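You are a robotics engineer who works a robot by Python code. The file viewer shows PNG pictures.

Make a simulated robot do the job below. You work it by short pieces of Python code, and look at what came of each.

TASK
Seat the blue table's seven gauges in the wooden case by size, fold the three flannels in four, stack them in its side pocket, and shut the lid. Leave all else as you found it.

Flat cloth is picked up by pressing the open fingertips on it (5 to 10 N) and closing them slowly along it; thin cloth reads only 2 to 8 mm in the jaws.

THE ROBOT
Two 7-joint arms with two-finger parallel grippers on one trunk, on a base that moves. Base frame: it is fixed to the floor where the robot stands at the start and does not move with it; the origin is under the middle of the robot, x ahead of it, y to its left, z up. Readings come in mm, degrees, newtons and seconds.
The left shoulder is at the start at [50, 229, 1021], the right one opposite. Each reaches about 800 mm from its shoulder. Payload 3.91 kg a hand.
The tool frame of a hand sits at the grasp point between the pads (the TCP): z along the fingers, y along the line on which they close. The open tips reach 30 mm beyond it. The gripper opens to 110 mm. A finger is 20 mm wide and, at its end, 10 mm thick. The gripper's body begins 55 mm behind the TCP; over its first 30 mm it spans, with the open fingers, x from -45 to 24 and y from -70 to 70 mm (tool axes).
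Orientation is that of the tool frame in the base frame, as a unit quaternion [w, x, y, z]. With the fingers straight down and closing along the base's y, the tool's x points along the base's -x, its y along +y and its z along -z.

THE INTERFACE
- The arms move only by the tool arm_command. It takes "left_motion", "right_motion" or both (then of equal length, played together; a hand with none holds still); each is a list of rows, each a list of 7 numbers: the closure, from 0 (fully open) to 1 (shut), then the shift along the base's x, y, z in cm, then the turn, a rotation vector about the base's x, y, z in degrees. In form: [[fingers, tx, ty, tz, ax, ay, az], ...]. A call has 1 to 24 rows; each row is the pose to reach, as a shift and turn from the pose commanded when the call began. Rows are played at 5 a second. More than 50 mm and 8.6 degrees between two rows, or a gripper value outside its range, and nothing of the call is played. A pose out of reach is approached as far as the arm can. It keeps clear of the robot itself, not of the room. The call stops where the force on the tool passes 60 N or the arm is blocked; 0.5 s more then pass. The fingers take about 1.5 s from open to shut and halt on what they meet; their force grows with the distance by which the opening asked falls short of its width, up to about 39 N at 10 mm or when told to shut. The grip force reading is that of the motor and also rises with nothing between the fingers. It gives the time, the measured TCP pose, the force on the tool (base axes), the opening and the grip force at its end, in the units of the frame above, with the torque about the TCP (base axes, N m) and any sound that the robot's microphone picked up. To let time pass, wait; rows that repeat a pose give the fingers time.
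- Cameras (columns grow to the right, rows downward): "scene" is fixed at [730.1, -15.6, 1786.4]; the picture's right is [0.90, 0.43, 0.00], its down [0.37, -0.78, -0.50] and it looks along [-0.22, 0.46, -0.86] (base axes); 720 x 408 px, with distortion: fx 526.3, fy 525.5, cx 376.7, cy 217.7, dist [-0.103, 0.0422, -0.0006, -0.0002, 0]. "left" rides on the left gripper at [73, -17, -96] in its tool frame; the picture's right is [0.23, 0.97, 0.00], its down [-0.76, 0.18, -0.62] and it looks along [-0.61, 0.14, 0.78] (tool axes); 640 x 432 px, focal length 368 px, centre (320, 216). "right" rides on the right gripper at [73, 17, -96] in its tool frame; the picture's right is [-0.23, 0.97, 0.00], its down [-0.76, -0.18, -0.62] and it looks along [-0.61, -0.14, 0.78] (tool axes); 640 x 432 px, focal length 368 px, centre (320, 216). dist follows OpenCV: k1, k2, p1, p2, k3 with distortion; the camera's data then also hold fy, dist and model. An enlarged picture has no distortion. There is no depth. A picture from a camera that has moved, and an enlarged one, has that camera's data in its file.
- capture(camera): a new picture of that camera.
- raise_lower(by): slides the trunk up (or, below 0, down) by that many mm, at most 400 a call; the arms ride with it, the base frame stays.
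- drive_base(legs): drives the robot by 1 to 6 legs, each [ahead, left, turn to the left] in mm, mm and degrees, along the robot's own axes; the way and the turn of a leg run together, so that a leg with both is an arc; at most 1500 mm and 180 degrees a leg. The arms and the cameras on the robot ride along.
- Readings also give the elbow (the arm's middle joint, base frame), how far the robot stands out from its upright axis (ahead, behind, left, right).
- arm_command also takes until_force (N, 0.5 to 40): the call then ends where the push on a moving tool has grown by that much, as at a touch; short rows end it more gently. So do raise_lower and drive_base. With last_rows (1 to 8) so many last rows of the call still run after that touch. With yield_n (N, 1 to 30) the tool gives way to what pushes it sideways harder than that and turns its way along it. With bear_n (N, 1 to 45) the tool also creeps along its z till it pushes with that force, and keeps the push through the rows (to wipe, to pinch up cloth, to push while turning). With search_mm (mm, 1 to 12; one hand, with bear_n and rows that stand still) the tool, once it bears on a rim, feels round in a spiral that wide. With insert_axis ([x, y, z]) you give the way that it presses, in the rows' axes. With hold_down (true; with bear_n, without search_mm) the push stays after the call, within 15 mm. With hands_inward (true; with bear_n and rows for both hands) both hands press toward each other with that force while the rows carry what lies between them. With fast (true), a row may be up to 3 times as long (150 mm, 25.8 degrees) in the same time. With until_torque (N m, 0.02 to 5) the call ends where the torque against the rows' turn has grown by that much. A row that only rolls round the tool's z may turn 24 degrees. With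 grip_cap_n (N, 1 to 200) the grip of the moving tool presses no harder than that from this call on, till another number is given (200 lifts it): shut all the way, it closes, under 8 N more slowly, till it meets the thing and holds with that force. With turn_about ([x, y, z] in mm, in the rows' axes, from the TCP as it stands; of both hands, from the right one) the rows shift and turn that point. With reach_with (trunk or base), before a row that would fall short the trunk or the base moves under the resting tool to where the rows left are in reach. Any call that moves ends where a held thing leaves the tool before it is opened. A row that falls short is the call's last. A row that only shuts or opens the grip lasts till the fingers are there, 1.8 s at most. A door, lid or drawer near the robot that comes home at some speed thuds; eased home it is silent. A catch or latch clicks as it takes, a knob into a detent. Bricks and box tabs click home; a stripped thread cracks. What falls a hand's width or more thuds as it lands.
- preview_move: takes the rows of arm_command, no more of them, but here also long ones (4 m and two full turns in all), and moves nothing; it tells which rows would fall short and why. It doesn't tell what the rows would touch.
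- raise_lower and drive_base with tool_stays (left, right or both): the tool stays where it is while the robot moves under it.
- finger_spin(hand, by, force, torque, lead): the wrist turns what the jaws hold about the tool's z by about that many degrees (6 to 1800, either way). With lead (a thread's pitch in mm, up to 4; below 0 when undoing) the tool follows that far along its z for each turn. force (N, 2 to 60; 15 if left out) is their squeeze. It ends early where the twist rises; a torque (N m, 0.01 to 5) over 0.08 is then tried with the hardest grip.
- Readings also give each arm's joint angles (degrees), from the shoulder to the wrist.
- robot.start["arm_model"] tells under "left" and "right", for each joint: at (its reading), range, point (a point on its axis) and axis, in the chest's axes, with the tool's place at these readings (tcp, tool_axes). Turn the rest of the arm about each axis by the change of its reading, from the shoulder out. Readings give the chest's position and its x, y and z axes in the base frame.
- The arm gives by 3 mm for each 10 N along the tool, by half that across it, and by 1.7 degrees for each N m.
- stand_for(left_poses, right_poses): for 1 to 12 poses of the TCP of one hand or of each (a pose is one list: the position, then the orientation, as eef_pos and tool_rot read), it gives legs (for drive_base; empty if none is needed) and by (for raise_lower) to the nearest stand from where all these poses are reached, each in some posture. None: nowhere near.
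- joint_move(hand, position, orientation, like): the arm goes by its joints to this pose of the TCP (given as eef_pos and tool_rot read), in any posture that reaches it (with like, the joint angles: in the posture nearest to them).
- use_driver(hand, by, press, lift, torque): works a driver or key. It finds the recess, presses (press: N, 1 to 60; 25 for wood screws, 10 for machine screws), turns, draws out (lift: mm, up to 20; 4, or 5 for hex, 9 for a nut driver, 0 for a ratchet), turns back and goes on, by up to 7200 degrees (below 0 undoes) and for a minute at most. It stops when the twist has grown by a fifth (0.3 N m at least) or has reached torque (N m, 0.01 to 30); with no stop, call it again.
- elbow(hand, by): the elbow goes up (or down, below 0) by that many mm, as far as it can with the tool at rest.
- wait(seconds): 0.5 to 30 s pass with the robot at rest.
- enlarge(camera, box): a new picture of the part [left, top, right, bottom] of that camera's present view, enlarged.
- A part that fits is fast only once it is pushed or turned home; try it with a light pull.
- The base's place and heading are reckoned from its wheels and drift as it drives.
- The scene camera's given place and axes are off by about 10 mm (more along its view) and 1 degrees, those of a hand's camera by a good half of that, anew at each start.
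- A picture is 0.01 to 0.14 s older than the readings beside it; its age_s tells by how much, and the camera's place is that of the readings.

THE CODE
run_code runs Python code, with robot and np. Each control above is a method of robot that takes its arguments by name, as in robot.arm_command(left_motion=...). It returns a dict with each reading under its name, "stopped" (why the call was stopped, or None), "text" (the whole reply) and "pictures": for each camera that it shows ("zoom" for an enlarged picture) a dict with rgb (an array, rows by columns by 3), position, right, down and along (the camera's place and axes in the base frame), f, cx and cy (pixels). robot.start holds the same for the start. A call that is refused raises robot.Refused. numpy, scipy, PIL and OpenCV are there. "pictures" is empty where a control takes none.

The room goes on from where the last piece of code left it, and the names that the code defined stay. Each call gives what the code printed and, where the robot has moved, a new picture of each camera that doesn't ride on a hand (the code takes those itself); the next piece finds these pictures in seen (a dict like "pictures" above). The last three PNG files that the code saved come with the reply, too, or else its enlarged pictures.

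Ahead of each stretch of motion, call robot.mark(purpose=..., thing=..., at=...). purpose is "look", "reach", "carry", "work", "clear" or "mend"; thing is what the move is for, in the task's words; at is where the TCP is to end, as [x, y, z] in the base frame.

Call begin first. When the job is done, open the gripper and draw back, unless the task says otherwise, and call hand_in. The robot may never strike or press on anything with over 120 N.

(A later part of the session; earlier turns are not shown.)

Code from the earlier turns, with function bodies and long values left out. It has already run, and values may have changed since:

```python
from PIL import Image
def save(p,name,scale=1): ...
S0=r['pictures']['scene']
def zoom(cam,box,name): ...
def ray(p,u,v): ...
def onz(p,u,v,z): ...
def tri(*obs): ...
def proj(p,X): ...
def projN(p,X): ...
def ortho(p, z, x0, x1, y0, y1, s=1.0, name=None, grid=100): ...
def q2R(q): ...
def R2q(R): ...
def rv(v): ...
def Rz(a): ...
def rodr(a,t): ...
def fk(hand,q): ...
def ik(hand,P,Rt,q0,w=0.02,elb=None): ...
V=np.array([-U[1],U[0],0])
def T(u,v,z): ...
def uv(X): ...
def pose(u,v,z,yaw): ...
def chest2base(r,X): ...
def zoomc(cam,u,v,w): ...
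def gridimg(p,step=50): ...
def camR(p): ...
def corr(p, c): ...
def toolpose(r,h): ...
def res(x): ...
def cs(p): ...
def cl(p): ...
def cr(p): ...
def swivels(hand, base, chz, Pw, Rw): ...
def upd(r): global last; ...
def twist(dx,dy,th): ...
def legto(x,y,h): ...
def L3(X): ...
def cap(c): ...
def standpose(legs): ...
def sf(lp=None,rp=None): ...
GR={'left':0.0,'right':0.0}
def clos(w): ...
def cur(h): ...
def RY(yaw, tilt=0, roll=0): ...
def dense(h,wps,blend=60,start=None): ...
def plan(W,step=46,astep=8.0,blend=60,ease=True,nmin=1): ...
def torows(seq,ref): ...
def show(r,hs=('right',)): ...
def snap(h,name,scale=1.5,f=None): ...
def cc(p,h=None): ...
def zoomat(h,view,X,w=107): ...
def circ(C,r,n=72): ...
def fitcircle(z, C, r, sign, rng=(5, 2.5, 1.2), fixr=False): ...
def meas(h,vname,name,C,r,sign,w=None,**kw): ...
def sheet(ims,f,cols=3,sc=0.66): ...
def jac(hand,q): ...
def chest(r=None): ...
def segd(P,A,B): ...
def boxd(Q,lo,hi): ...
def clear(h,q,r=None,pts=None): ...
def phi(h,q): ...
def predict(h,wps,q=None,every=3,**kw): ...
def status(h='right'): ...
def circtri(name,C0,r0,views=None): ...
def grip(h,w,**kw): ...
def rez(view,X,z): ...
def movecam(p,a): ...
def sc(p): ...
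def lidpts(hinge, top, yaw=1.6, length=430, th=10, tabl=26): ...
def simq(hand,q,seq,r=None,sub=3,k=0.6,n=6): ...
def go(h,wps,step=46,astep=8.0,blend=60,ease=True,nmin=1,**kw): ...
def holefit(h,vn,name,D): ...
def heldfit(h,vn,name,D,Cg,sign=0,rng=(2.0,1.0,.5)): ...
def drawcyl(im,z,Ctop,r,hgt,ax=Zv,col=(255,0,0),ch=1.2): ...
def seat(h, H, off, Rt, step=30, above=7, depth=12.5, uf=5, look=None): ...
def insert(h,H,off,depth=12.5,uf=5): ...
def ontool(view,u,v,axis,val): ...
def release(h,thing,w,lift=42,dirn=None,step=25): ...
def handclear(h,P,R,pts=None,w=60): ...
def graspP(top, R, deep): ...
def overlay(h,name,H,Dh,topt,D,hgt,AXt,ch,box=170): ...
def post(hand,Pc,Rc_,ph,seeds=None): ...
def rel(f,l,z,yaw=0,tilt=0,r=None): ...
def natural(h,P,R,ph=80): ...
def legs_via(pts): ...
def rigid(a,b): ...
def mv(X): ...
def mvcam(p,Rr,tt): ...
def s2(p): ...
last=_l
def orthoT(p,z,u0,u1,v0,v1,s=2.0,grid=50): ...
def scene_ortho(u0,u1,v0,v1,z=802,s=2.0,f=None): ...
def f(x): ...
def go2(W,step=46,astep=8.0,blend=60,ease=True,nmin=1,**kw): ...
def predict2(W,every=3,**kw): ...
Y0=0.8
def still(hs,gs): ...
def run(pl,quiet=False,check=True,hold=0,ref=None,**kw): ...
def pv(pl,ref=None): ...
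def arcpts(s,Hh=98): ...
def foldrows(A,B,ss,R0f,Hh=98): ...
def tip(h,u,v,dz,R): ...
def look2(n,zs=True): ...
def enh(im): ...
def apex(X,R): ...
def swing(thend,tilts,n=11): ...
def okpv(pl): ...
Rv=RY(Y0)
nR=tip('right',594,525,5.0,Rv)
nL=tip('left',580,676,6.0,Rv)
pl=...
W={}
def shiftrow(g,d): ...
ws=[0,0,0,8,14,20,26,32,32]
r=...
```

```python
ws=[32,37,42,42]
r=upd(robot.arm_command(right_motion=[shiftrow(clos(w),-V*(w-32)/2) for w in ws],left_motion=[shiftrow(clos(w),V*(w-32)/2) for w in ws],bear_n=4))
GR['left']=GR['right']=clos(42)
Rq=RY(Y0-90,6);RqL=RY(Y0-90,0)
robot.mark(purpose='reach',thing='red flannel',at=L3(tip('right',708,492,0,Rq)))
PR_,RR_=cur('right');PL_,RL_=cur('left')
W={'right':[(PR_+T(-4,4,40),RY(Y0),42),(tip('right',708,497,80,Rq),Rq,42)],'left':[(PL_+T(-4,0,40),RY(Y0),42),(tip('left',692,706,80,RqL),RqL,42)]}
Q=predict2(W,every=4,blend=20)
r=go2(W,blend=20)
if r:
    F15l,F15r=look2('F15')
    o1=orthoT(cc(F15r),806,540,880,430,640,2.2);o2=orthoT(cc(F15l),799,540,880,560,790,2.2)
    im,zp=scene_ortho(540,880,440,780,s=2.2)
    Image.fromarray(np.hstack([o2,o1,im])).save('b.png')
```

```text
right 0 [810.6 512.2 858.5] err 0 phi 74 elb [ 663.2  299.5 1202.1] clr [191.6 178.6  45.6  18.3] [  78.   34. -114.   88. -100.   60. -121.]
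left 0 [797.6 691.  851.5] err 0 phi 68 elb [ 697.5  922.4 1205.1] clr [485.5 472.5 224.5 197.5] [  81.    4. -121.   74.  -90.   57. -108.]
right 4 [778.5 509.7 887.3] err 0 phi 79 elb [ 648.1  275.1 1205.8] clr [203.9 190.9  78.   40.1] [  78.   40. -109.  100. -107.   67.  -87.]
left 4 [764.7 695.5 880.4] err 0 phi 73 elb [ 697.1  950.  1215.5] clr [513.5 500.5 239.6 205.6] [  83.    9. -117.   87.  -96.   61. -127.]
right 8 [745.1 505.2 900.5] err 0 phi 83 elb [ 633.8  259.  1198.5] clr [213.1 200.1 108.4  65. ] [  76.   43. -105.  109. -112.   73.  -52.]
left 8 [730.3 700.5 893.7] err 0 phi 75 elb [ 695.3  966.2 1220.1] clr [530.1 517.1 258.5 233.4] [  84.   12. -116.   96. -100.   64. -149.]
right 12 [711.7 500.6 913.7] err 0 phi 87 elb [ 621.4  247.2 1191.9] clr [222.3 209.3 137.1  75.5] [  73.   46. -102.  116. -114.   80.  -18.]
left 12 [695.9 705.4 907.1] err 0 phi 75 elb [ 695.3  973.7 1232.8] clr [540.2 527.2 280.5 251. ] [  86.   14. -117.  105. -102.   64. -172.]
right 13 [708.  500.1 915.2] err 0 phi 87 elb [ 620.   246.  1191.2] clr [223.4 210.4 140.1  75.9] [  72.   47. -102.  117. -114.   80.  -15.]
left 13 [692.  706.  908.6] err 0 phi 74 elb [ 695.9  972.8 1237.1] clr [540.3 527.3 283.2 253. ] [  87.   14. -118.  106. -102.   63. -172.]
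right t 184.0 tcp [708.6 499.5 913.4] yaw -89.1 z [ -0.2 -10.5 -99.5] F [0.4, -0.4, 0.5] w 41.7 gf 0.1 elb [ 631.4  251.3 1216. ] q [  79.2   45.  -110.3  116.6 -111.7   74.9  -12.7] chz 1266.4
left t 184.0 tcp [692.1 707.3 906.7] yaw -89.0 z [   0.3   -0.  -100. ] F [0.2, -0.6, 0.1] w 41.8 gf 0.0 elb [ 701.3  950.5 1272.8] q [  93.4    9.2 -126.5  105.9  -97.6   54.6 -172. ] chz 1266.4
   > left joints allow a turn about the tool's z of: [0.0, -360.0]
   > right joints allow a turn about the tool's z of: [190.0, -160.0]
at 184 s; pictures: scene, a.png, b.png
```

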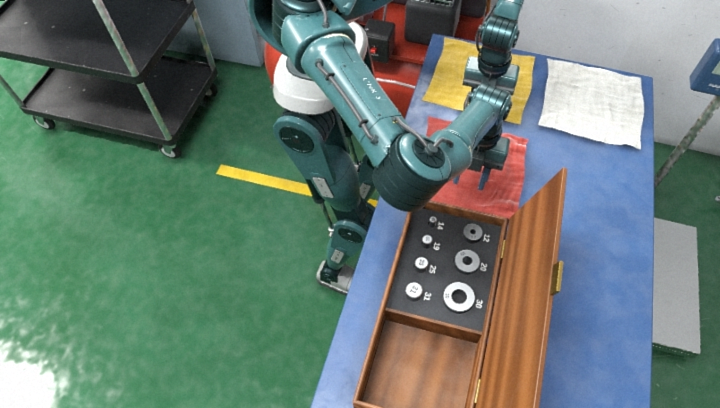

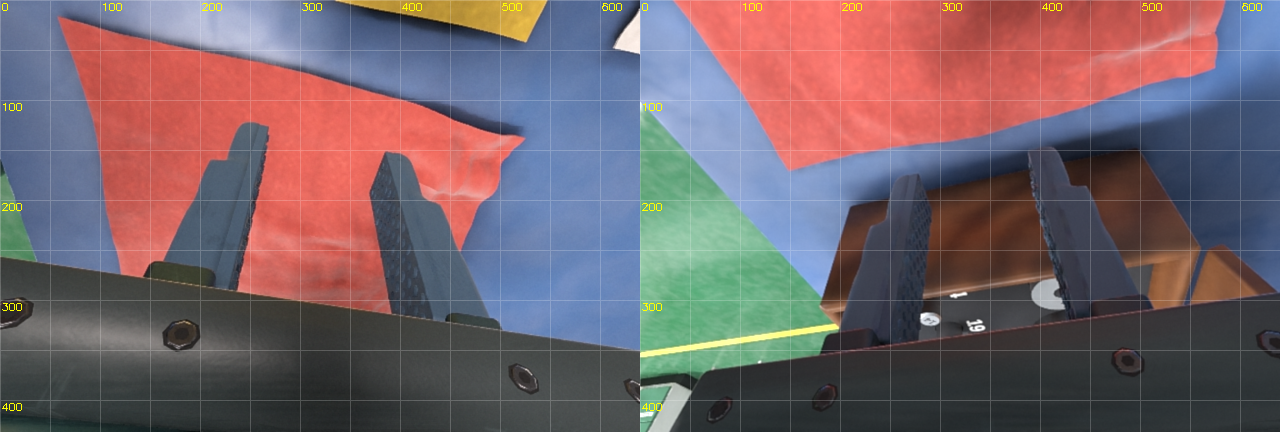

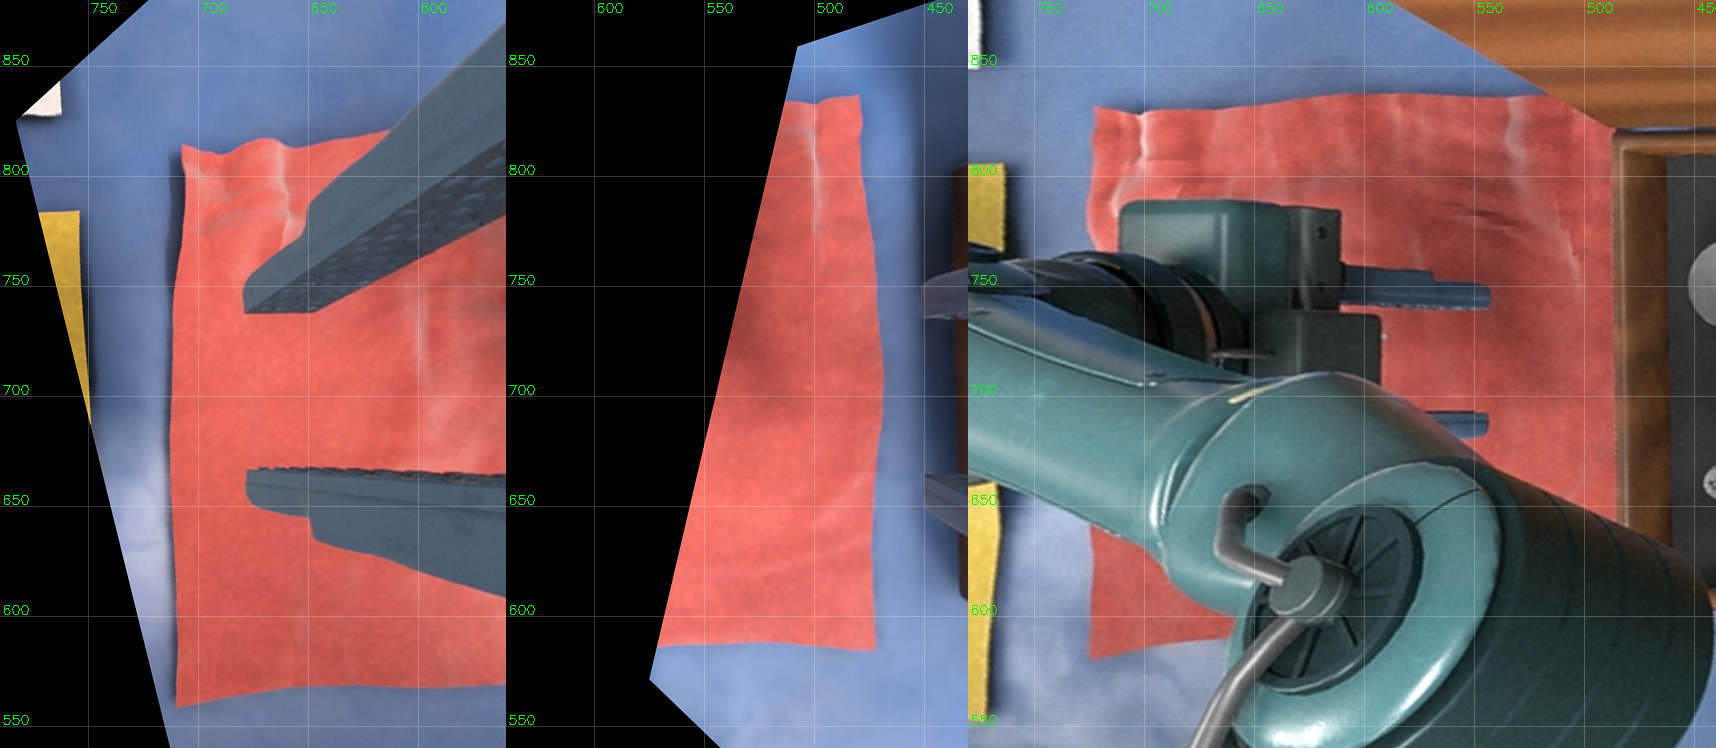

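```python
RqL=RY(Y0+90,-15)
PL_,RL_=cur('left')
W={'right':[(tip('right',709,492,60,Rq),Rq,42),(tip('right',710.5,484,12,Rq),Rq,42)],'left':[(tip('left',690,712,70,RY(Y0,-5)),RY(Y0+3,-5),42),(tip('left',688,700,14,RqL),RqL,42)]}
pl=plan(W,blend=20);print(len(pl['left']))
# keep the left hand high until it has nearly turned
Q=predict2(W,every=6,blend=20)
r=run(pl)
if r:
    status();F16l,F16r=look2('F16')
```

```text
24
right 0 [708.6 499.3 912.6] err 0 phi 81 elb [ 631.1  251.5 1213.8] clr [221.2 208.2 137.9  74.8] [  79.   45. -110.  116. -112.   75.  -13.]
left 0 [692.1 707.5 906.3] err 0 phi 65 elb [ 700.7  953.8 1267.9] clr [530.7 517.7 283.6 254.3] [  92.   10. -125.  106.  -98.   56. -168.]
right 6 [708.8 497.1 903.3] err 0 phi 83 elb [ 625.9  249.4 1201.2] clr [221.1 208.1 135.3  73.4] [  75.   46. -107.  116. -114.   76.  -14.]
left 6 [692.4 709.9 902.1] err 0 phi 75 elb [ 695.2  973.7 1230.5] clr [539.6 526.6 278.3 253.3] [  85.   14. -118.  103.  -99.   64. -126.]
right 12 [709.1 494.4 890.3] err 0 phi 84 elb [ 621.5  248.6 1189.4] clr [221.4 208.4 131.2  69.6] [  72.   46. -106.  114. -116.   76.  -15.]
left 12 [692.  711.1 892.3] err 0 phi 83 elb [ 683.6  993.3 1193.5] clr [553.2 540.2 280.6 241.4] [  77.   18. -111.  102. -102.   68.  -84.]
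right 18 [709.9 490.3 866.4] err 0 phi 85 elb [ 617.1  250.1 1174.3] clr [221.4 208.4 123.5  61.5] [  68.   45. -105.  111. -119.   74.  -16.]
left 18 [689.8 709.5 864.3] err 0 phi 92 elb [ 656.9 1023.9 1147.3] clr [583.6 570.7 303.9 242.9] [  67.   24. -104.  102. -110.   63.  -43.]
right 23 [710.5 487.1 847.2] err 0 phi 85 elb [ 613.5  252.  1162.6] clr [221.7 208.7 117.1  55.1] [  65.   45. -104.  108. -121.   73.  -17.]
left 23 [687.9 707.8 841.6] err 0 phi 99 elb [ 630.2 1039.2 1111.8] clr [602.  590.7 320.7 222. ] [  58.   27.  -99.  103. -122.   60.   -8.]
right t 189.1 tcp [710.9 487.3 847.6] yaw -89.0 z [ -0.1 -10.3 -99.5] F [0.4, -0.4, 0.3] w 41.7 gf 0.0 elb [ 629.6  258.6 1185.1] q [  72.8   43.2 -113.7  108.7 -117.5   67.8  -14.5] chz 1263.5
left t 189.1 tcp [687.8 707.1 840.9] yaw -269.2 z [  0.3 -26.3 -96.5] F [0.1, -0.4, -0.2] w 41.8 gf 0.0 elb [ 674.7 1013.9 1180. ] q [  75.5   21.4 -120.1  103.4 -115.    45.1    2.4] chz 1263.5
   > left joints allow a turn about the tool's z of: [190.0, -220.0]
   > right joints allow a turn about the tool's z of: [200.0, -170.0]
phi 78 clr [212.3 199.3 116.1  54.6]
at 189 s; pictures: scene, a.png
```

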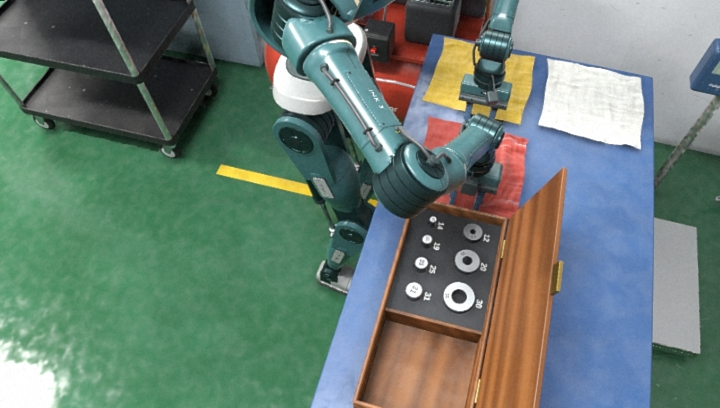

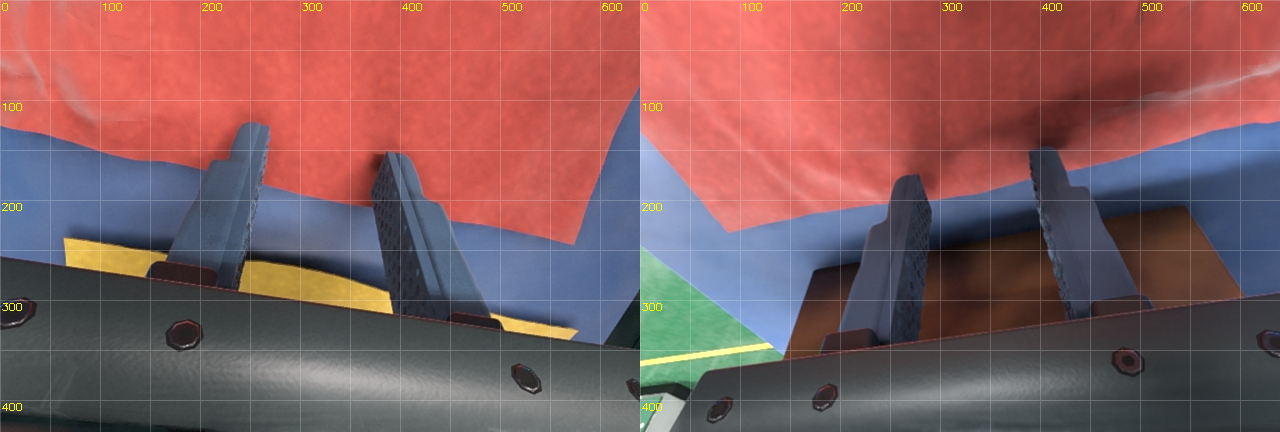

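```python
print('L near corner',uv(onz(cc(F16l),574,245,799)),'edge',uv(onz(cc(F16l),320,198,799)),uv(onz(cc(F16l),5,128,799)),'R near corner',uv(onz(cc(F16r),87,233,806)),'edge',uv(onz(cc(F16r),340,192,806)))
def pinch(D,w0,n0=5,bear=7,step=6):
    # D: hand -> shift made in the first rows
    ws=[w0]*n0+list(np.arange(w0-step,3,-step))+[0,0,0]
    rows={h+'_motion':[shiftrow(clos(w),d*min(1,(i+1)/2)) for i,w in enumerate(ws)] for h,d in D.items()}
    r=upd(robot.arm_command(**rows,bear_n=bear));show(r,tuple(D))
    for h in D: GR[h]=1.0
    return r
eL=uv(onz(cc(F16l),320,198,799))[1];cL=uv(onz(cc(F16l),574,245,799))
dL=T(float(np.clip((cL[0]+128)-688,-8,8)),float(np.clip(eL-11-700+3,-8,8)),-5);print(uv(dL))
robot.mark(purpose='work',thing='red flannel',at=L3(tip('right',690,504,14,Rq)))
r=pinch({'right':T(0,0,-5),'left':dL},42)
F17l,F17r=look2('F17')
```

```text
L near corner [561.8 717.5 799. ] edge [684.7 719.8 799. ] [808.6 717.4 799. ] R near corner [584.4 473.1 806. ] edge [709.8 469.6 806. ]
[ 1.8  8.  -5. ]
right t 203.9 tcp [710.5 486.9 835.4] yaw -89.5 z [  0.5  -9.5 -99.5] F [0.2, -0.1, 6.8] w 2.2 gf 39.1 elb [ 628.7  259.8 1178.1] q [  71.    42.9 -113.6  107.3 -119.1   66.2  -14.1] chz 1263.6
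left t 203.9 tcp [689.4 713.1 831.8] yaw -269.3 z [  0.4 -26.7 -96.4] F [0.6, -0.6, 6.6] w 2.0 gf 38.4 elb [ 670.9 1017.4 1174. ] q [  74.2   22.3 -120.3  102.3 -115.6   44.     0.9] chz 1263.6
   > left_mean force: [-0.02, -0.57, 7.25]
   > right_mean force: [0.44, -0.45, 7.02]
   > left joints allow a turn about the tool's z of: [190.0, -230.0]
   > right joints allow a turn about the tool's z of: [200.0, -170.0]
at 204 s; pictures: scene, a.png
```

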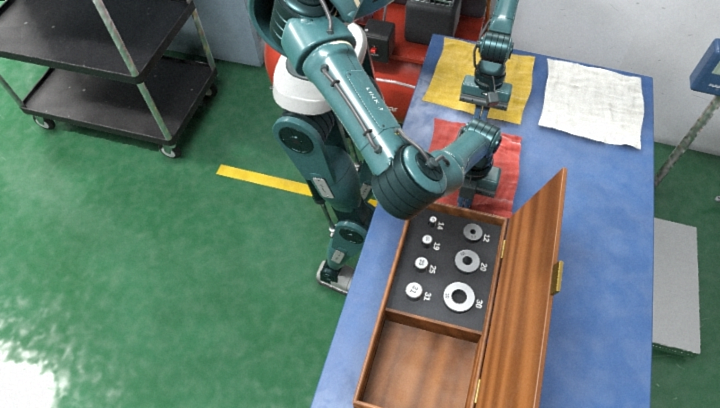

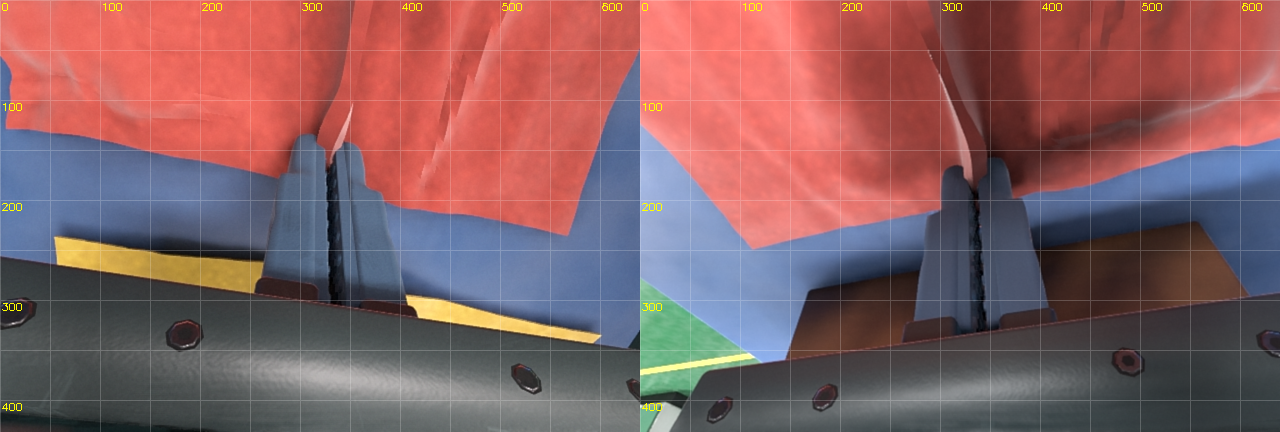

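```python
def tippos(h):
    P,R=cur(h);return P+R@[0,0,30]
def pairbase(): return {h:(tippos(h),cur(h)[1]) for h in('right','left')}
def pairwp(PB,steps,inward=0):
    # steps: (du,dv,dz,lean) ; lean>0: wrists toward the robot
    W={}
    for h,(t0,R0_) in PB.items():
        W[h]=[]
        for du,dv,dz,ln in steps:
            Rr=rv(-V*ln)@R0_;W[h].append((t0+T(du,dv+inward*(1 if h=='right' else -1),dz)-Rr@[0,0,30],Rr))
    return W
PB=pairbase()
W=pairwp(PB,[(8,6,50,0),(45,16,118,0),(120,18,138,0)],inward=1.5)
Q=predict2(W,every=4,blend=40,step=30)
if min(clear('right',q).min() for q in Q['right'])>15:
    r=go2(W,blend=40,step=30);status()
    F18l,F18r=look2('F18')
    zs=zoomc('scene',480,150,200);save(zs,'b.png',1.3)
```

```text
right 0 [713.  489.3 850.9] err 0 phi 79 elb [ 627.4  257.1 1183.3] clr [214.2 201.2 116.6  55.2] [  72.   44. -112.  109. -118.   68.  -15.]
left 0 [691.9 714.5 847.3] err 0 phi 79 elb [ 669.3 1025.3 1179.9] clr [585.  572.2 327.3 228.2] [  75.   24. -118.  104. -114.   46.   -0.]
right 4 [764.1 503.8 950.3] err 0 phi 84 elb [ 640.9  260.8 1224.1] clr [217.  204.  107.   53.3] [  82.   43. -103.  108. -104.   79.  -21.]
left 4 [743.1 727.  946.7] err 0 phi 81 elb [ 667.4 1052.  1228. ] clr [614.  606.8 330.  231.3] [  84.   29. -108.  106.  -98.   56.  -12.]
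right 7 [830.5 506.4 973.4] err 0 phi 84 elb [ 660.5  286.2 1233. ] clr [206.8 193.8  83.8  32.9] [  84.   37. -100.   94.  -99.   81.  -31.]
left 7 [809.4 729.6 969.8] err 0 phi 83 elb [ 674.4 1038.1 1230.4] clr [602.8 592.3 319.8 222.7] [  84.   27. -102.   93.  -89.   61.  -25.]
right t 206.1 tcp [830.3 505.8 971.1] yaw -89.4 z [  0.3 -10.2 -99.5] F [0.2, -0.2, 0.2] w 2.2 gf 39.7 elb [ 663.2  288.3 1240. ] q [  86.    36.7 -103.1   93.6  -97.5   79.7  -31. ] chz 1262.9
left t 206.1 tcp [808.9 730.  966.7] yaw -269.4 z [  0.5 -25.9 -96.6] F [0.6, -0.5, 0.0] w 2.0 gf 39.2 elb [ 679.6 1031.2 1251. ] q [  89.    25.2 -109.2   92.7  -85.3   56.6  -25.3] chz 1262.9
   > left joints allow a turn about the tool's z of: [140.0, -200.0]
   > right joints allow a turn about the tool's z of: [200.0, -140.0]
phi 81 clr [208.4 195.4  82.9  32.9]
at 207 s; pictures: scene, a.png, b.png
```

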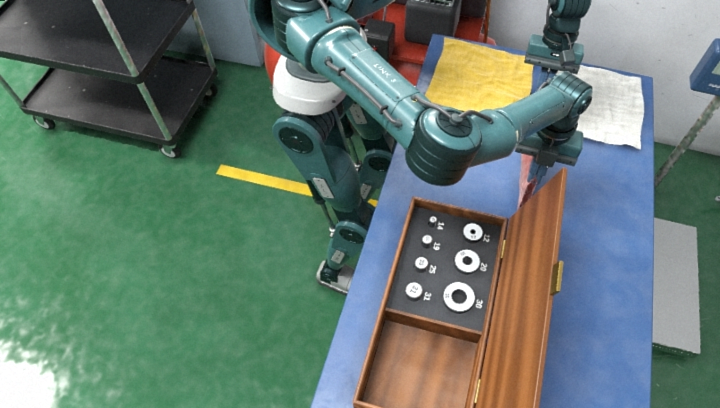

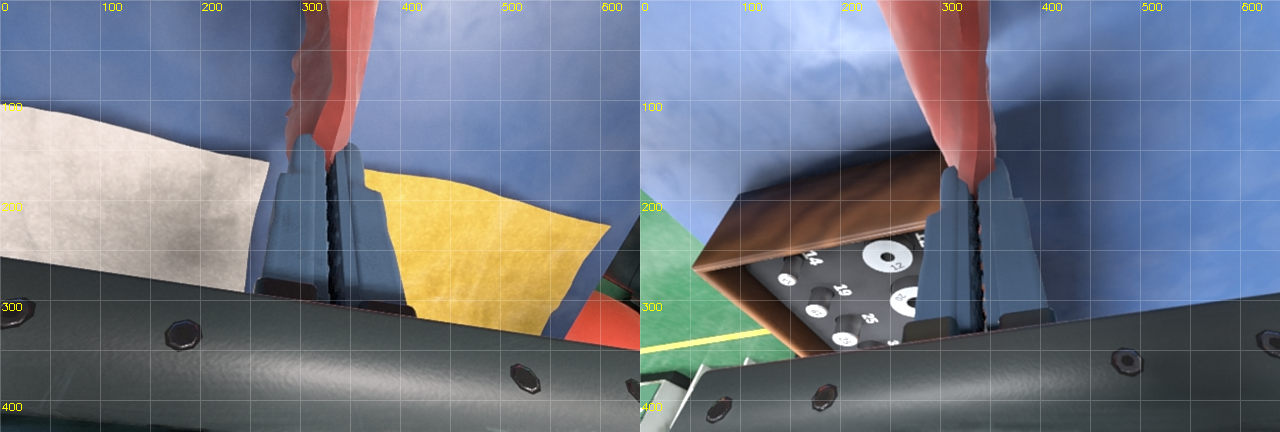

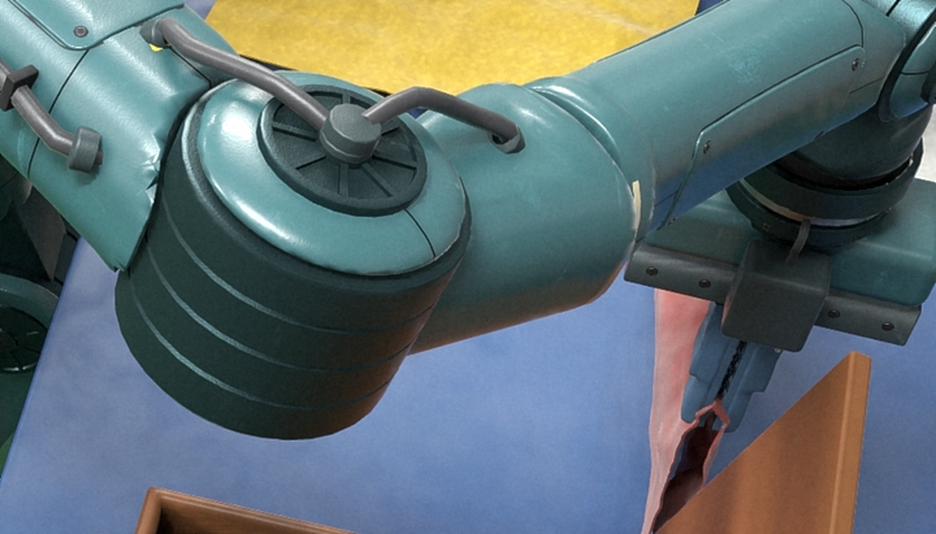

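```python
W=pairwp(PB,[(102,18,118,4),(72,18,99,10),(28,18,54,22),(-8,18,22,31),(-28,18,8,35)],inward=1.5)
r=go2(W,blend=20,step=20)
if r:
    robot.mark(purpose='clear',thing='red flannel',at=L3(cur('right')[0]+T(-20,0,70)))
    pl={}
    for h,(t0,R0_) in PB.items():
        dv=18+1.5*(1 if h=='right' else -1);seq=[]
        for du,dz,ln,w in((-28,10,35,12),(-29,13,35,18),(-37,26,30,22),(-40,55,22,30),(-36,85,14,40),(-30,100,8,44)):
            Rr=rv(-V*ln)@R0_;seq.append((t0+T(du,dv,dz)-Rr@[0,0,30],Rr,clos(w)))
        pl[h]=seq
    r=run(pl)
    F19l,F19r=look2('F19')
    o1=orthoT(cc(F19r),809,620,860,430,700,2.2);o2=orthoT(cc(F19l),802,620,860,520,790,2.2)
    im,zp=scene_ortho(620,860,460,790,z=806,s=2.2)
    Image.fromarray(np.hstack([enh(o2),enh(o1),im])).save('b.png')
```

```text
PREVIEW: left hand would fall short: row 10, 11, 12 (row 10: joint 5 at its end (1 is at the shoulder); short by 19.0 mm and 4.0 degrees; another posture of the arm reaches the last pose; with reach_with the robot looks for a place from which the rows are in reach)
right hand would fall short: row 11, 12 (row 11: joint 3, 5 at its end (1 is at the shoulder); short by 8.0 mm and 1.0 degrees; another posture of the arm reaches the last pose; with reach_with the robot looks for a place from which the rows are in reach)
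at 208 s; pictures: scene
```

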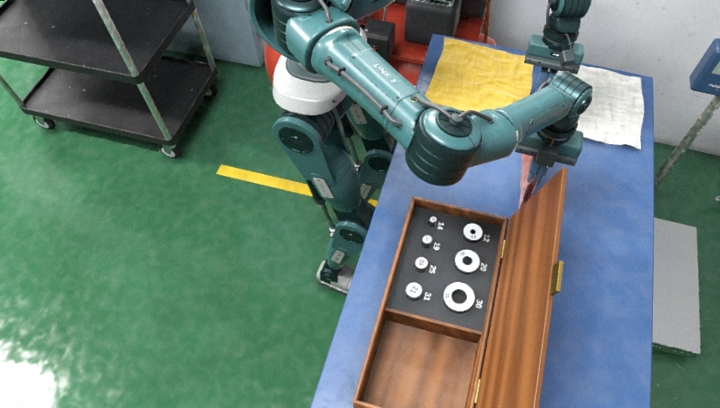

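```python
def relplan(PB,du,dv,ln,inw=1.5,wend=44):
    pl={}
    for h,(t0,R0_) in PB.items():
        d_=dv+inw*(1 if h=='right' else -1);seq=[]
        for ddu,dz,k,w in((0,9,1,12),(-1,11,1,18),(-7,25,.85,22),(-9,55,.6,30),(-6,85,.35,40),(0,100,.15,wend)):
            Rr=rv(-V*ln*k)@R0_;seq.append((t0+T(du+ddu,d_,dz)-Rr@[0,0,30],Rr,clos(w)))
        pl[h]=seq
    return pl
for ln in(30,27,24,21,18,15):
    W=pairwp(PB,[(102,18,118,ln*.1),(72,18,99,ln*.3),(28,18,54,ln*.6),(-8,18,22,ln*.9),(-26,18,7,ln)],inward=1.5)
    if okpv(plan(W,step=20,blend=20)): break
ln-=2;print('lean',ln)
W=pairwp(PB,[(102,18,118,ln*.1),(72,18,99,ln*.3),(28,18,54,ln*.6),(-8,18,22,ln*.9),(-26,18,7,ln)],inward=1.5)
r=go2(W,blend=20,step=20)
if r:
    robot.mark(purpose='clear',thing='red flannel',at=L3(cur('right')[0]+T(0,0,90)))
    r=run(relplan(PB,-26,18,ln))
    F19l,F19r=look2('F19')
    o1=orthoT(cc(F19r),809,620,860,430,700,2.2);o2=orthoT(cc(F19l),802,620,860,520,790,2.2)
    im,zp=scene_ortho(620,860,460,790,z=806,s=2.2)
    Image.fromarray(np.hstack([enh(o2),enh(o1),im])).save('b.png')
```

```text
lean 22
right t 210.4 tcp [673.  506.3 839.8] yaw -89.5 z [ 37.8  -9.3 -92.1] F [0.6, -0.7, 1.7] w 2.2 gf 39.2 elb [ 615.3  258.  1153.2] q [  64.6   43.2 -119.4  122.8 -157.3   74.6   14.4] chz 1263.8
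left t 210.4 tcp [652.8 729.7 836.2] yaw -268.9 z [ 36.2 -27.  -89.2] F [0.3, -0.5, 0.1] w 2.0 gf 38.8 elb [ 643.2 1044.8 1136.9] q [  65.5   27.7 -122.3  118.4 -162.8   59.8   27.1] chz 1263.8
   > left joints allow a turn about the tool's z of: [220.0, -170.0]
   > right joints allow a turn about the tool's z of: [180.0, -210.0]
right t 212.1 tcp [683.3 506.3 935.8] yaw -89.4 z [  5.7  -9.5 -99.4] F [0.6, -0.6, 0.6] w 44.0 gf 0.0 elb [ 624.8  243.3 1218.1] q [  79.8   47.2 -108.9  125.9 -115.9   78.4   -5.4] chz 1264.1
left t 212.1 tcp [662.4 729.7 931.8] yaw -269.4 z [  5.8 -26.5 -96.3] F [0.3, -0.6, 0.1] w 44.2 gf 0.0 elb [ 664.1 1059.2 1226.1] q [  83.9   30.7 -115.5  123.1 -117.3   54.7    9.5] chz 1264.1
   > left joints allow a turn about the tool's z of: [210.0, -220.0]
   > right joints allow a turn about the tool's z of: [200.0, -180.0]
at 212 s; pictures: scene, a.png, b.png
```

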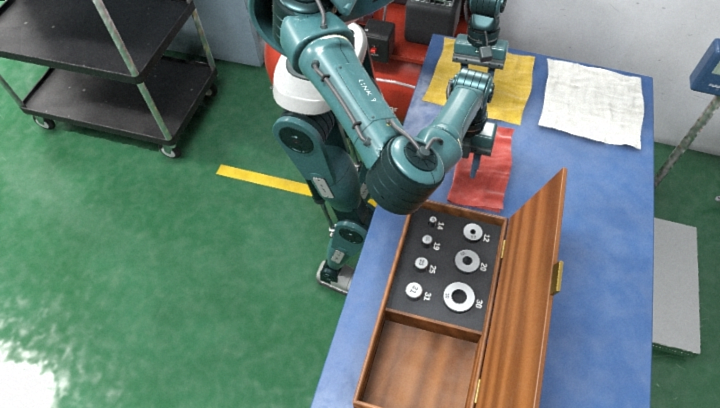

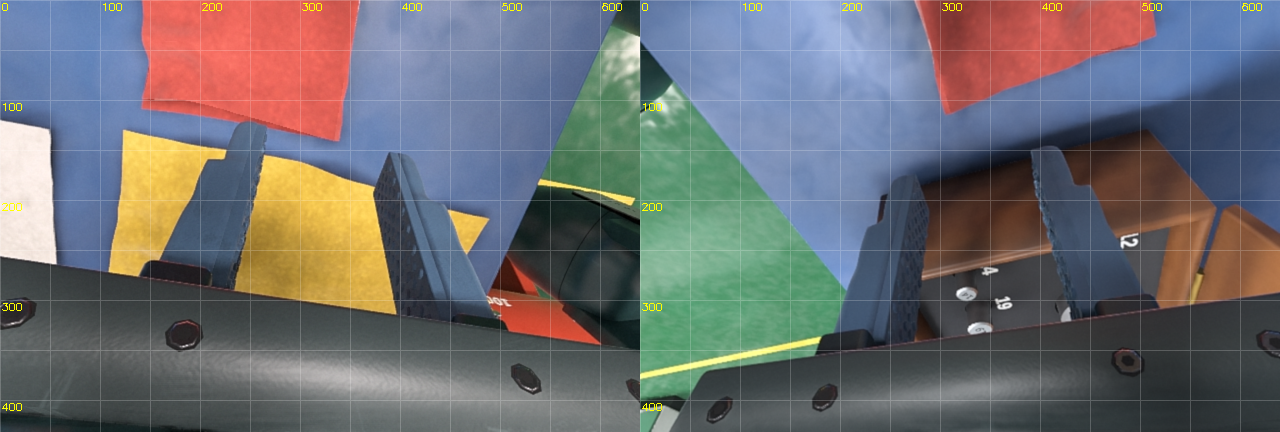

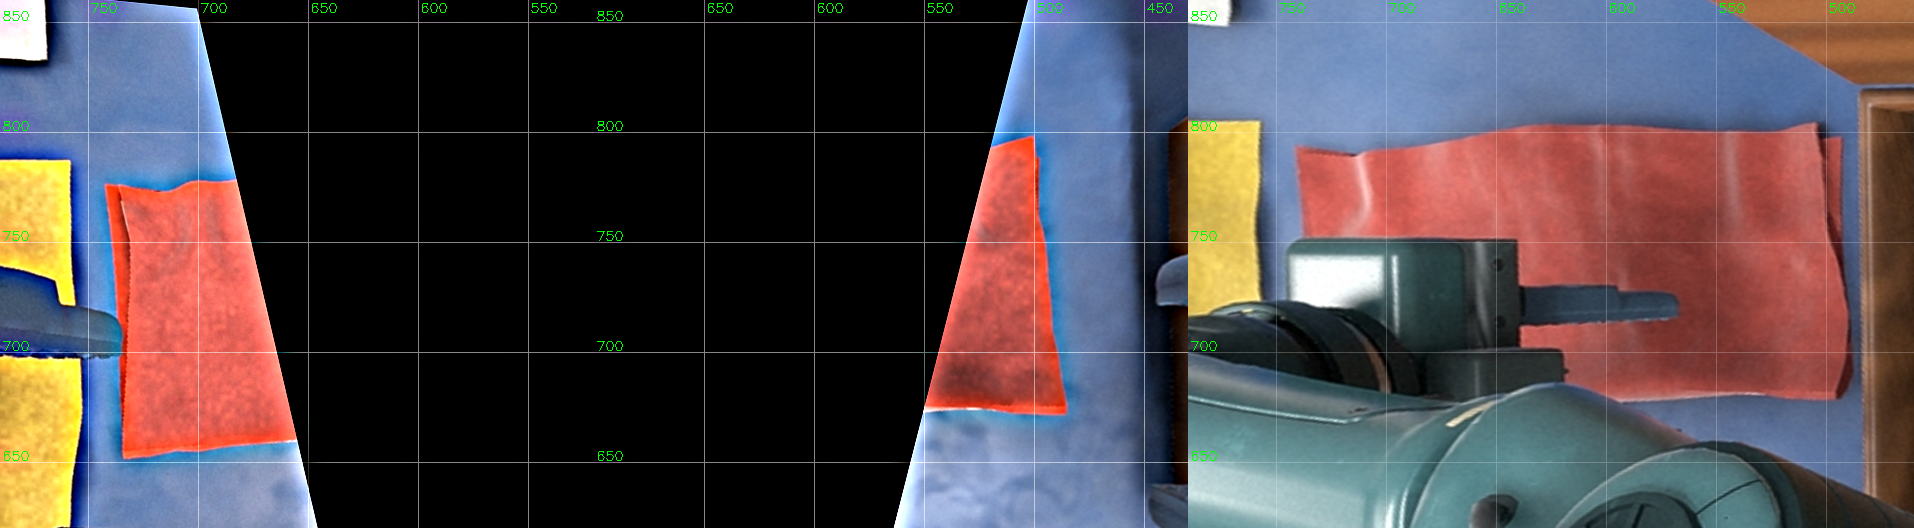

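```python
print('taken up by the pinch: L near',uv(onz(cc(F17l),567,236,799)),'L far',uv(onz(cc(F17l),8,128,799)),'R near',uv(onz(cc(F17r),112,249,806)))
Rv=RY(Y0+1)
robot.mark(purpose='reach',thing='red flannel',at=L3(tip('right',736,617,3,Rv)))
W={'right':[(tip('right',734,612,62,Rv),Rv,60)],'left':[(tip('left',668,960,110,RqL),RqL,44)]}
r=go2(W)
F20l,F20r=look2('F20')
o1=orthoT(cc(F20r),809,650,860,450,790,2.6)
im,zp=scene_ortho(650,860,460,790,z=806,s=2.6)
Image.fromarray(np.vstack([enh(o1)[:,:858],im[:,:858]])).save('b.png')
```

```text
taken up by the pinch: L near [578.  716.9 799. ] L far [802.9 719.9 799. ] R near [602.9 472.4 806. ]
right t 215.1 tcp [734.4 612.4 896.7] yaw 2.0 z [   0.4    0.2 -100. ] F [0.1, -0.7, 0.2] w 60.2 gf 0.0 elb [ 689.2  344.8 1218. ] q [  82.9   24.7 -114.9  103.8 -104.4   64.7  -97.2] chz 1262.6
left t 215.1 tcp [667.3 967.6 937.6] yaw -269.4 z [  0.6 -25.8 -96.6] F [0.0, -0.5, -0.2] w 44.2 gf 0.1 elb [ 478.7 1209.6 1254.9] q [  92.    76.2 -122.4  123.3  -95.9   53.4  -45.5] chz 1262.6
   > left joints allow a turn about the tool's z of: [120.0, -210.0]
   > right joints allow a turn about the tool's z of: [310.0, -70.0]
at 215 s; pictures: scene, a.png, b.png
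```

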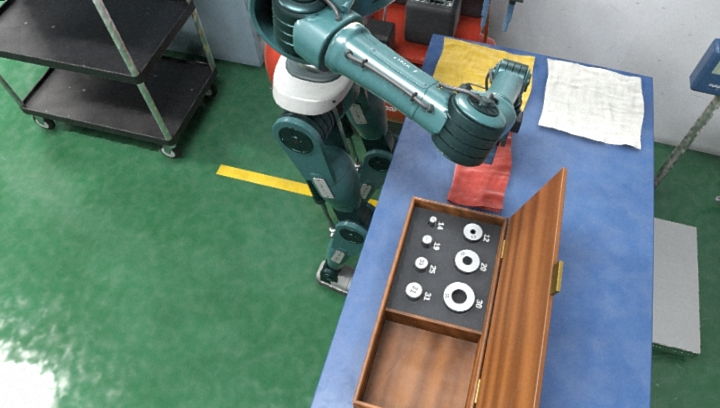

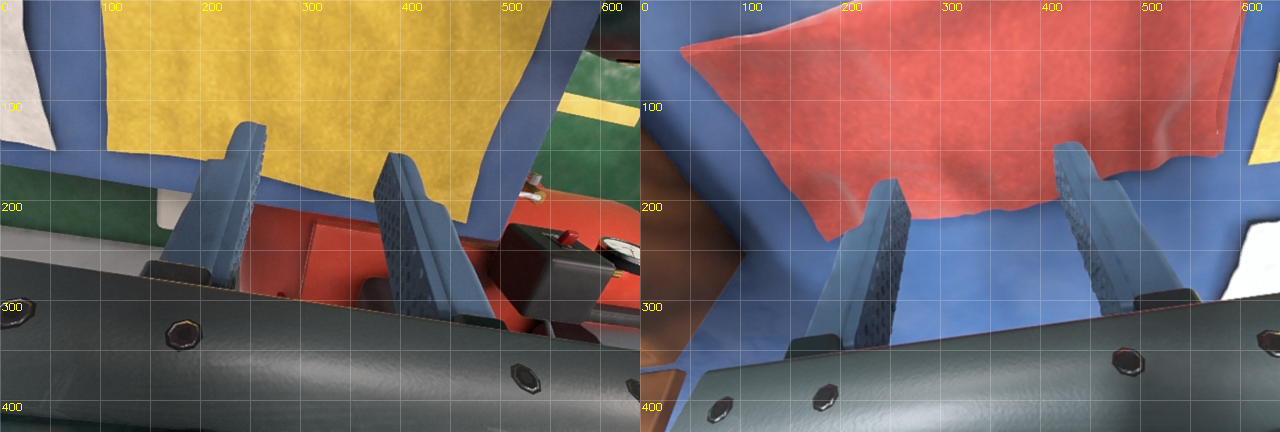

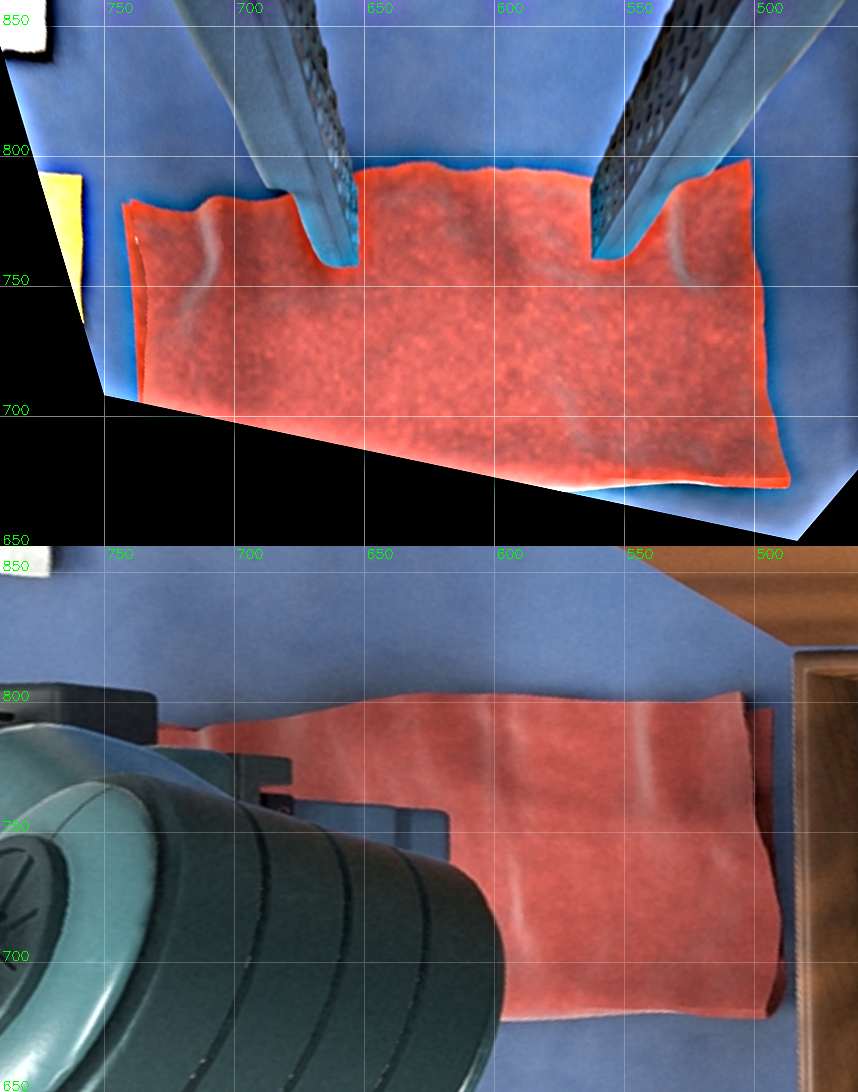

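```python
Rv=RY(2.5)
r=go('right',[(tip('right',732,615,10,Rv),Rv,60)],step=30,quiet=True)
robot.mark(purpose='work',thing='red flannel',at=L3(tip('right',732,500,14,Rv)))
def pinch(hs,w0,n0=4,bear=7,step=6):
    ws=[w0]*n0+list(np.arange(w0-step,3,-step))+[0,0,0]
    r=upd(robot.arm_command(**still(hs,[clos(w) for w in ws]),bear_n=bear));show(r,hs)
    for h in hs: GR[h]=1.0
    return r
r=pinch(('right',),60,bear=8)
F21r=snap('right','F21r',1.5,'r.png')
im,zp=scene_ortho(650,860,460,790,z=806,s=2.6,f='b.png')
```

```text
right t 234.8 tcp [731.6 615.4 835.4] yaw 2.5 z [  -0.2   -0.4 -100. ] F [1.0, -1.0, 7.5] w 3.4 gf 9.6 elb [ 686.8  362.4 1181.2] q [  75.7   21.2 -117.5   95.8 -108.9   60.2  -98.4] chz 1262.6
   > left_mean force: [0.27, -0.45, -0.03]
   > right_mean force: [0.94, -0.79, 7.44]
   > right joints allow a turn about the tool's z of: [310.0, -80.0]
at 235 s; pictures: scene, r.png, b.png
```

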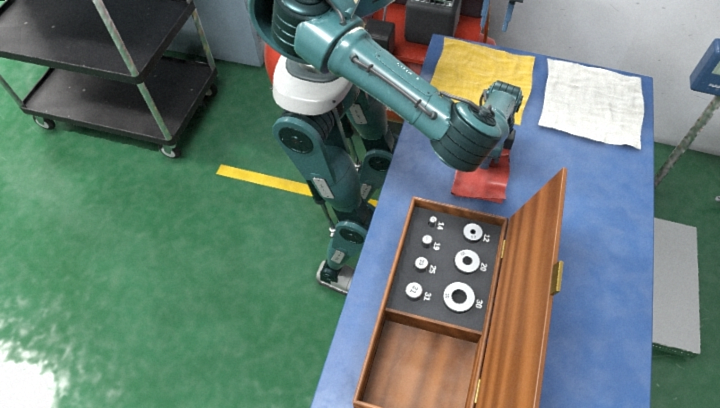

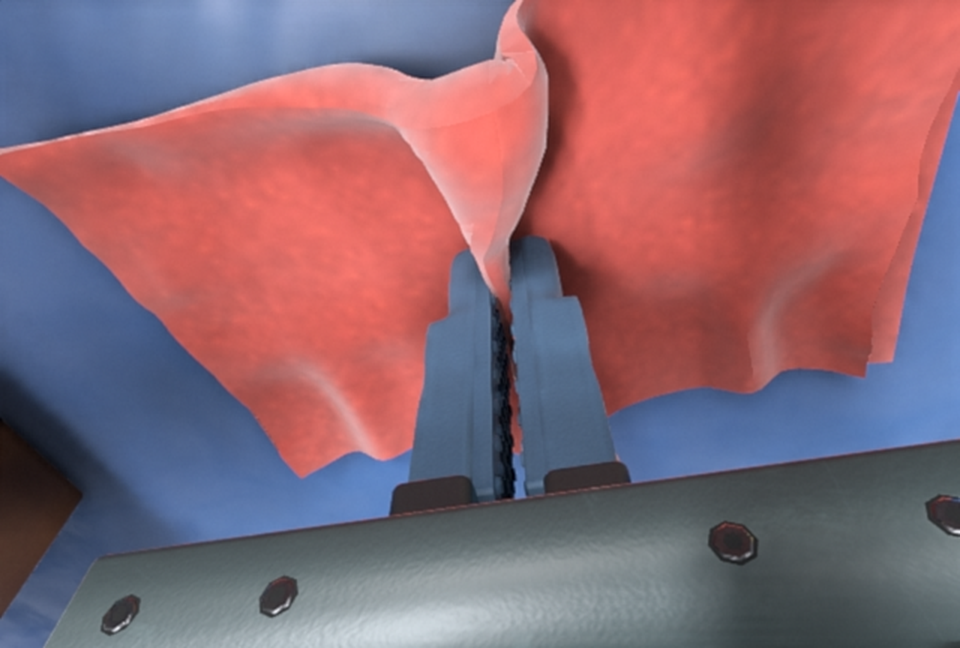

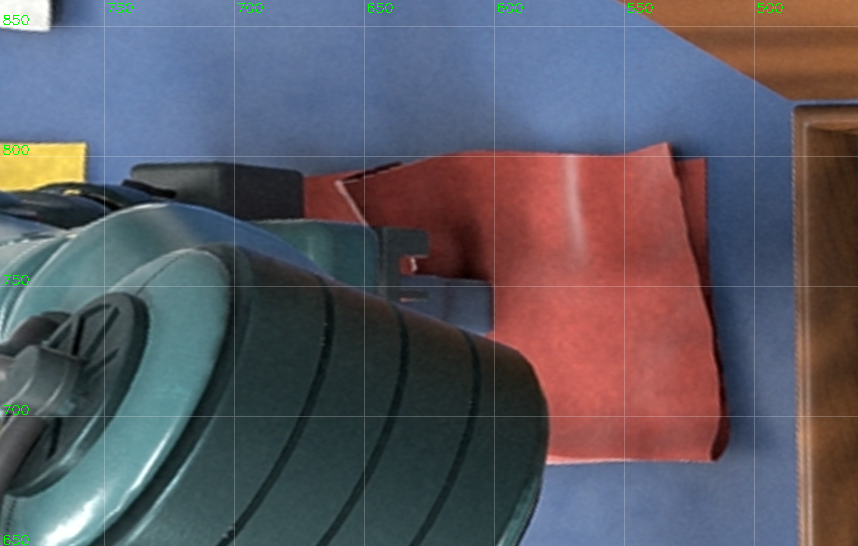

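```python
import inspect
print(cur('right'),cur('left'),GR)
print(last.keys())
```

```text
(array([617.4, 729.9, 835.4]), array([[-1. , -0.2, -0. ],
       [-0.2,  1. , -0. ],
       [ 0. , -0. , -1. ]])) (array([ 494.4, 1065.9,  937.7]), array([[ 0.2, -1. ,  0.1],
       [-1. , -0.2, -0.3],
       [ 0.3, -0. , -1. ]])) {'left': 0.6, 'right': 1.0}
dict_keys(['stopped', 'text', 'time', 'left_eef_pos', 'left_tool_rot', 'left_contact_force', 'left_wrist_torque', 'left_grip_width', 'left_grip_force', 'left_joint angles', 'left_elbow', 'right_eef_pos', 'right_tool_rot', 'right_contact_force', 'right_wrist_torque', 'right_grip_width', 'right_grip_force', 'right_joint angles', 'right_elbow', 'trunk travel left (down, up)', 'robot x, y, heading', 'stands out', 'chest position', 'chest axes', 'pictures', 'arm_model', 'stops so far', 'stopped in leg 1', "right joints allow a turn about the tool's z of", 'left_mean force', 'right_mean force', 'stopped in row 6 (right hand)', 'stopped in row 5 (right hand)', 'cut short', "left joints allow a turn about the tool's z of"])
at 235 s; pictures: none, as the robot has not moved
```

```python
P,R=cur('right');print(uv(P))
Pn=P+[0,0,140]
robot.mark(purpose='work',thing='red flannel',at=L3(Pn))
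r=go('right',[(Pn,R,0)],step=20)
a=snap('right','G1r',1.5,'a.png')
p=s2(S0);c=proj(p,T(731,615,880));print(c)
zp=robot.enlarge(camera='scene',box=[int(c[0]-70),int(c[1]-50),int(c[0]+70),int(c[1]+50)])['pictures']['zoom']
Image.fromarray(zp['rgb']).save('b.png')
```

```text
[731.6 615.4 835.4]
right t 237.0 tcp [731.1 614.4 971.9] yaw 2.5 z [  -0.2   -0.6 -100. ] F [0.3, -0.4, 0.2] w 3.4 gf 10.4 elb [ 688.2  333.8 1256.1] q [  90.    27.2 -109.1  110.2  -96.7   72.5  -97.4] chz 1262.6
   > right joints allow a turn about the tool's z of: [270.0, -70.0]
[485.3 143.1]
at 238 s; pictures: scene, a.png, b.png
```

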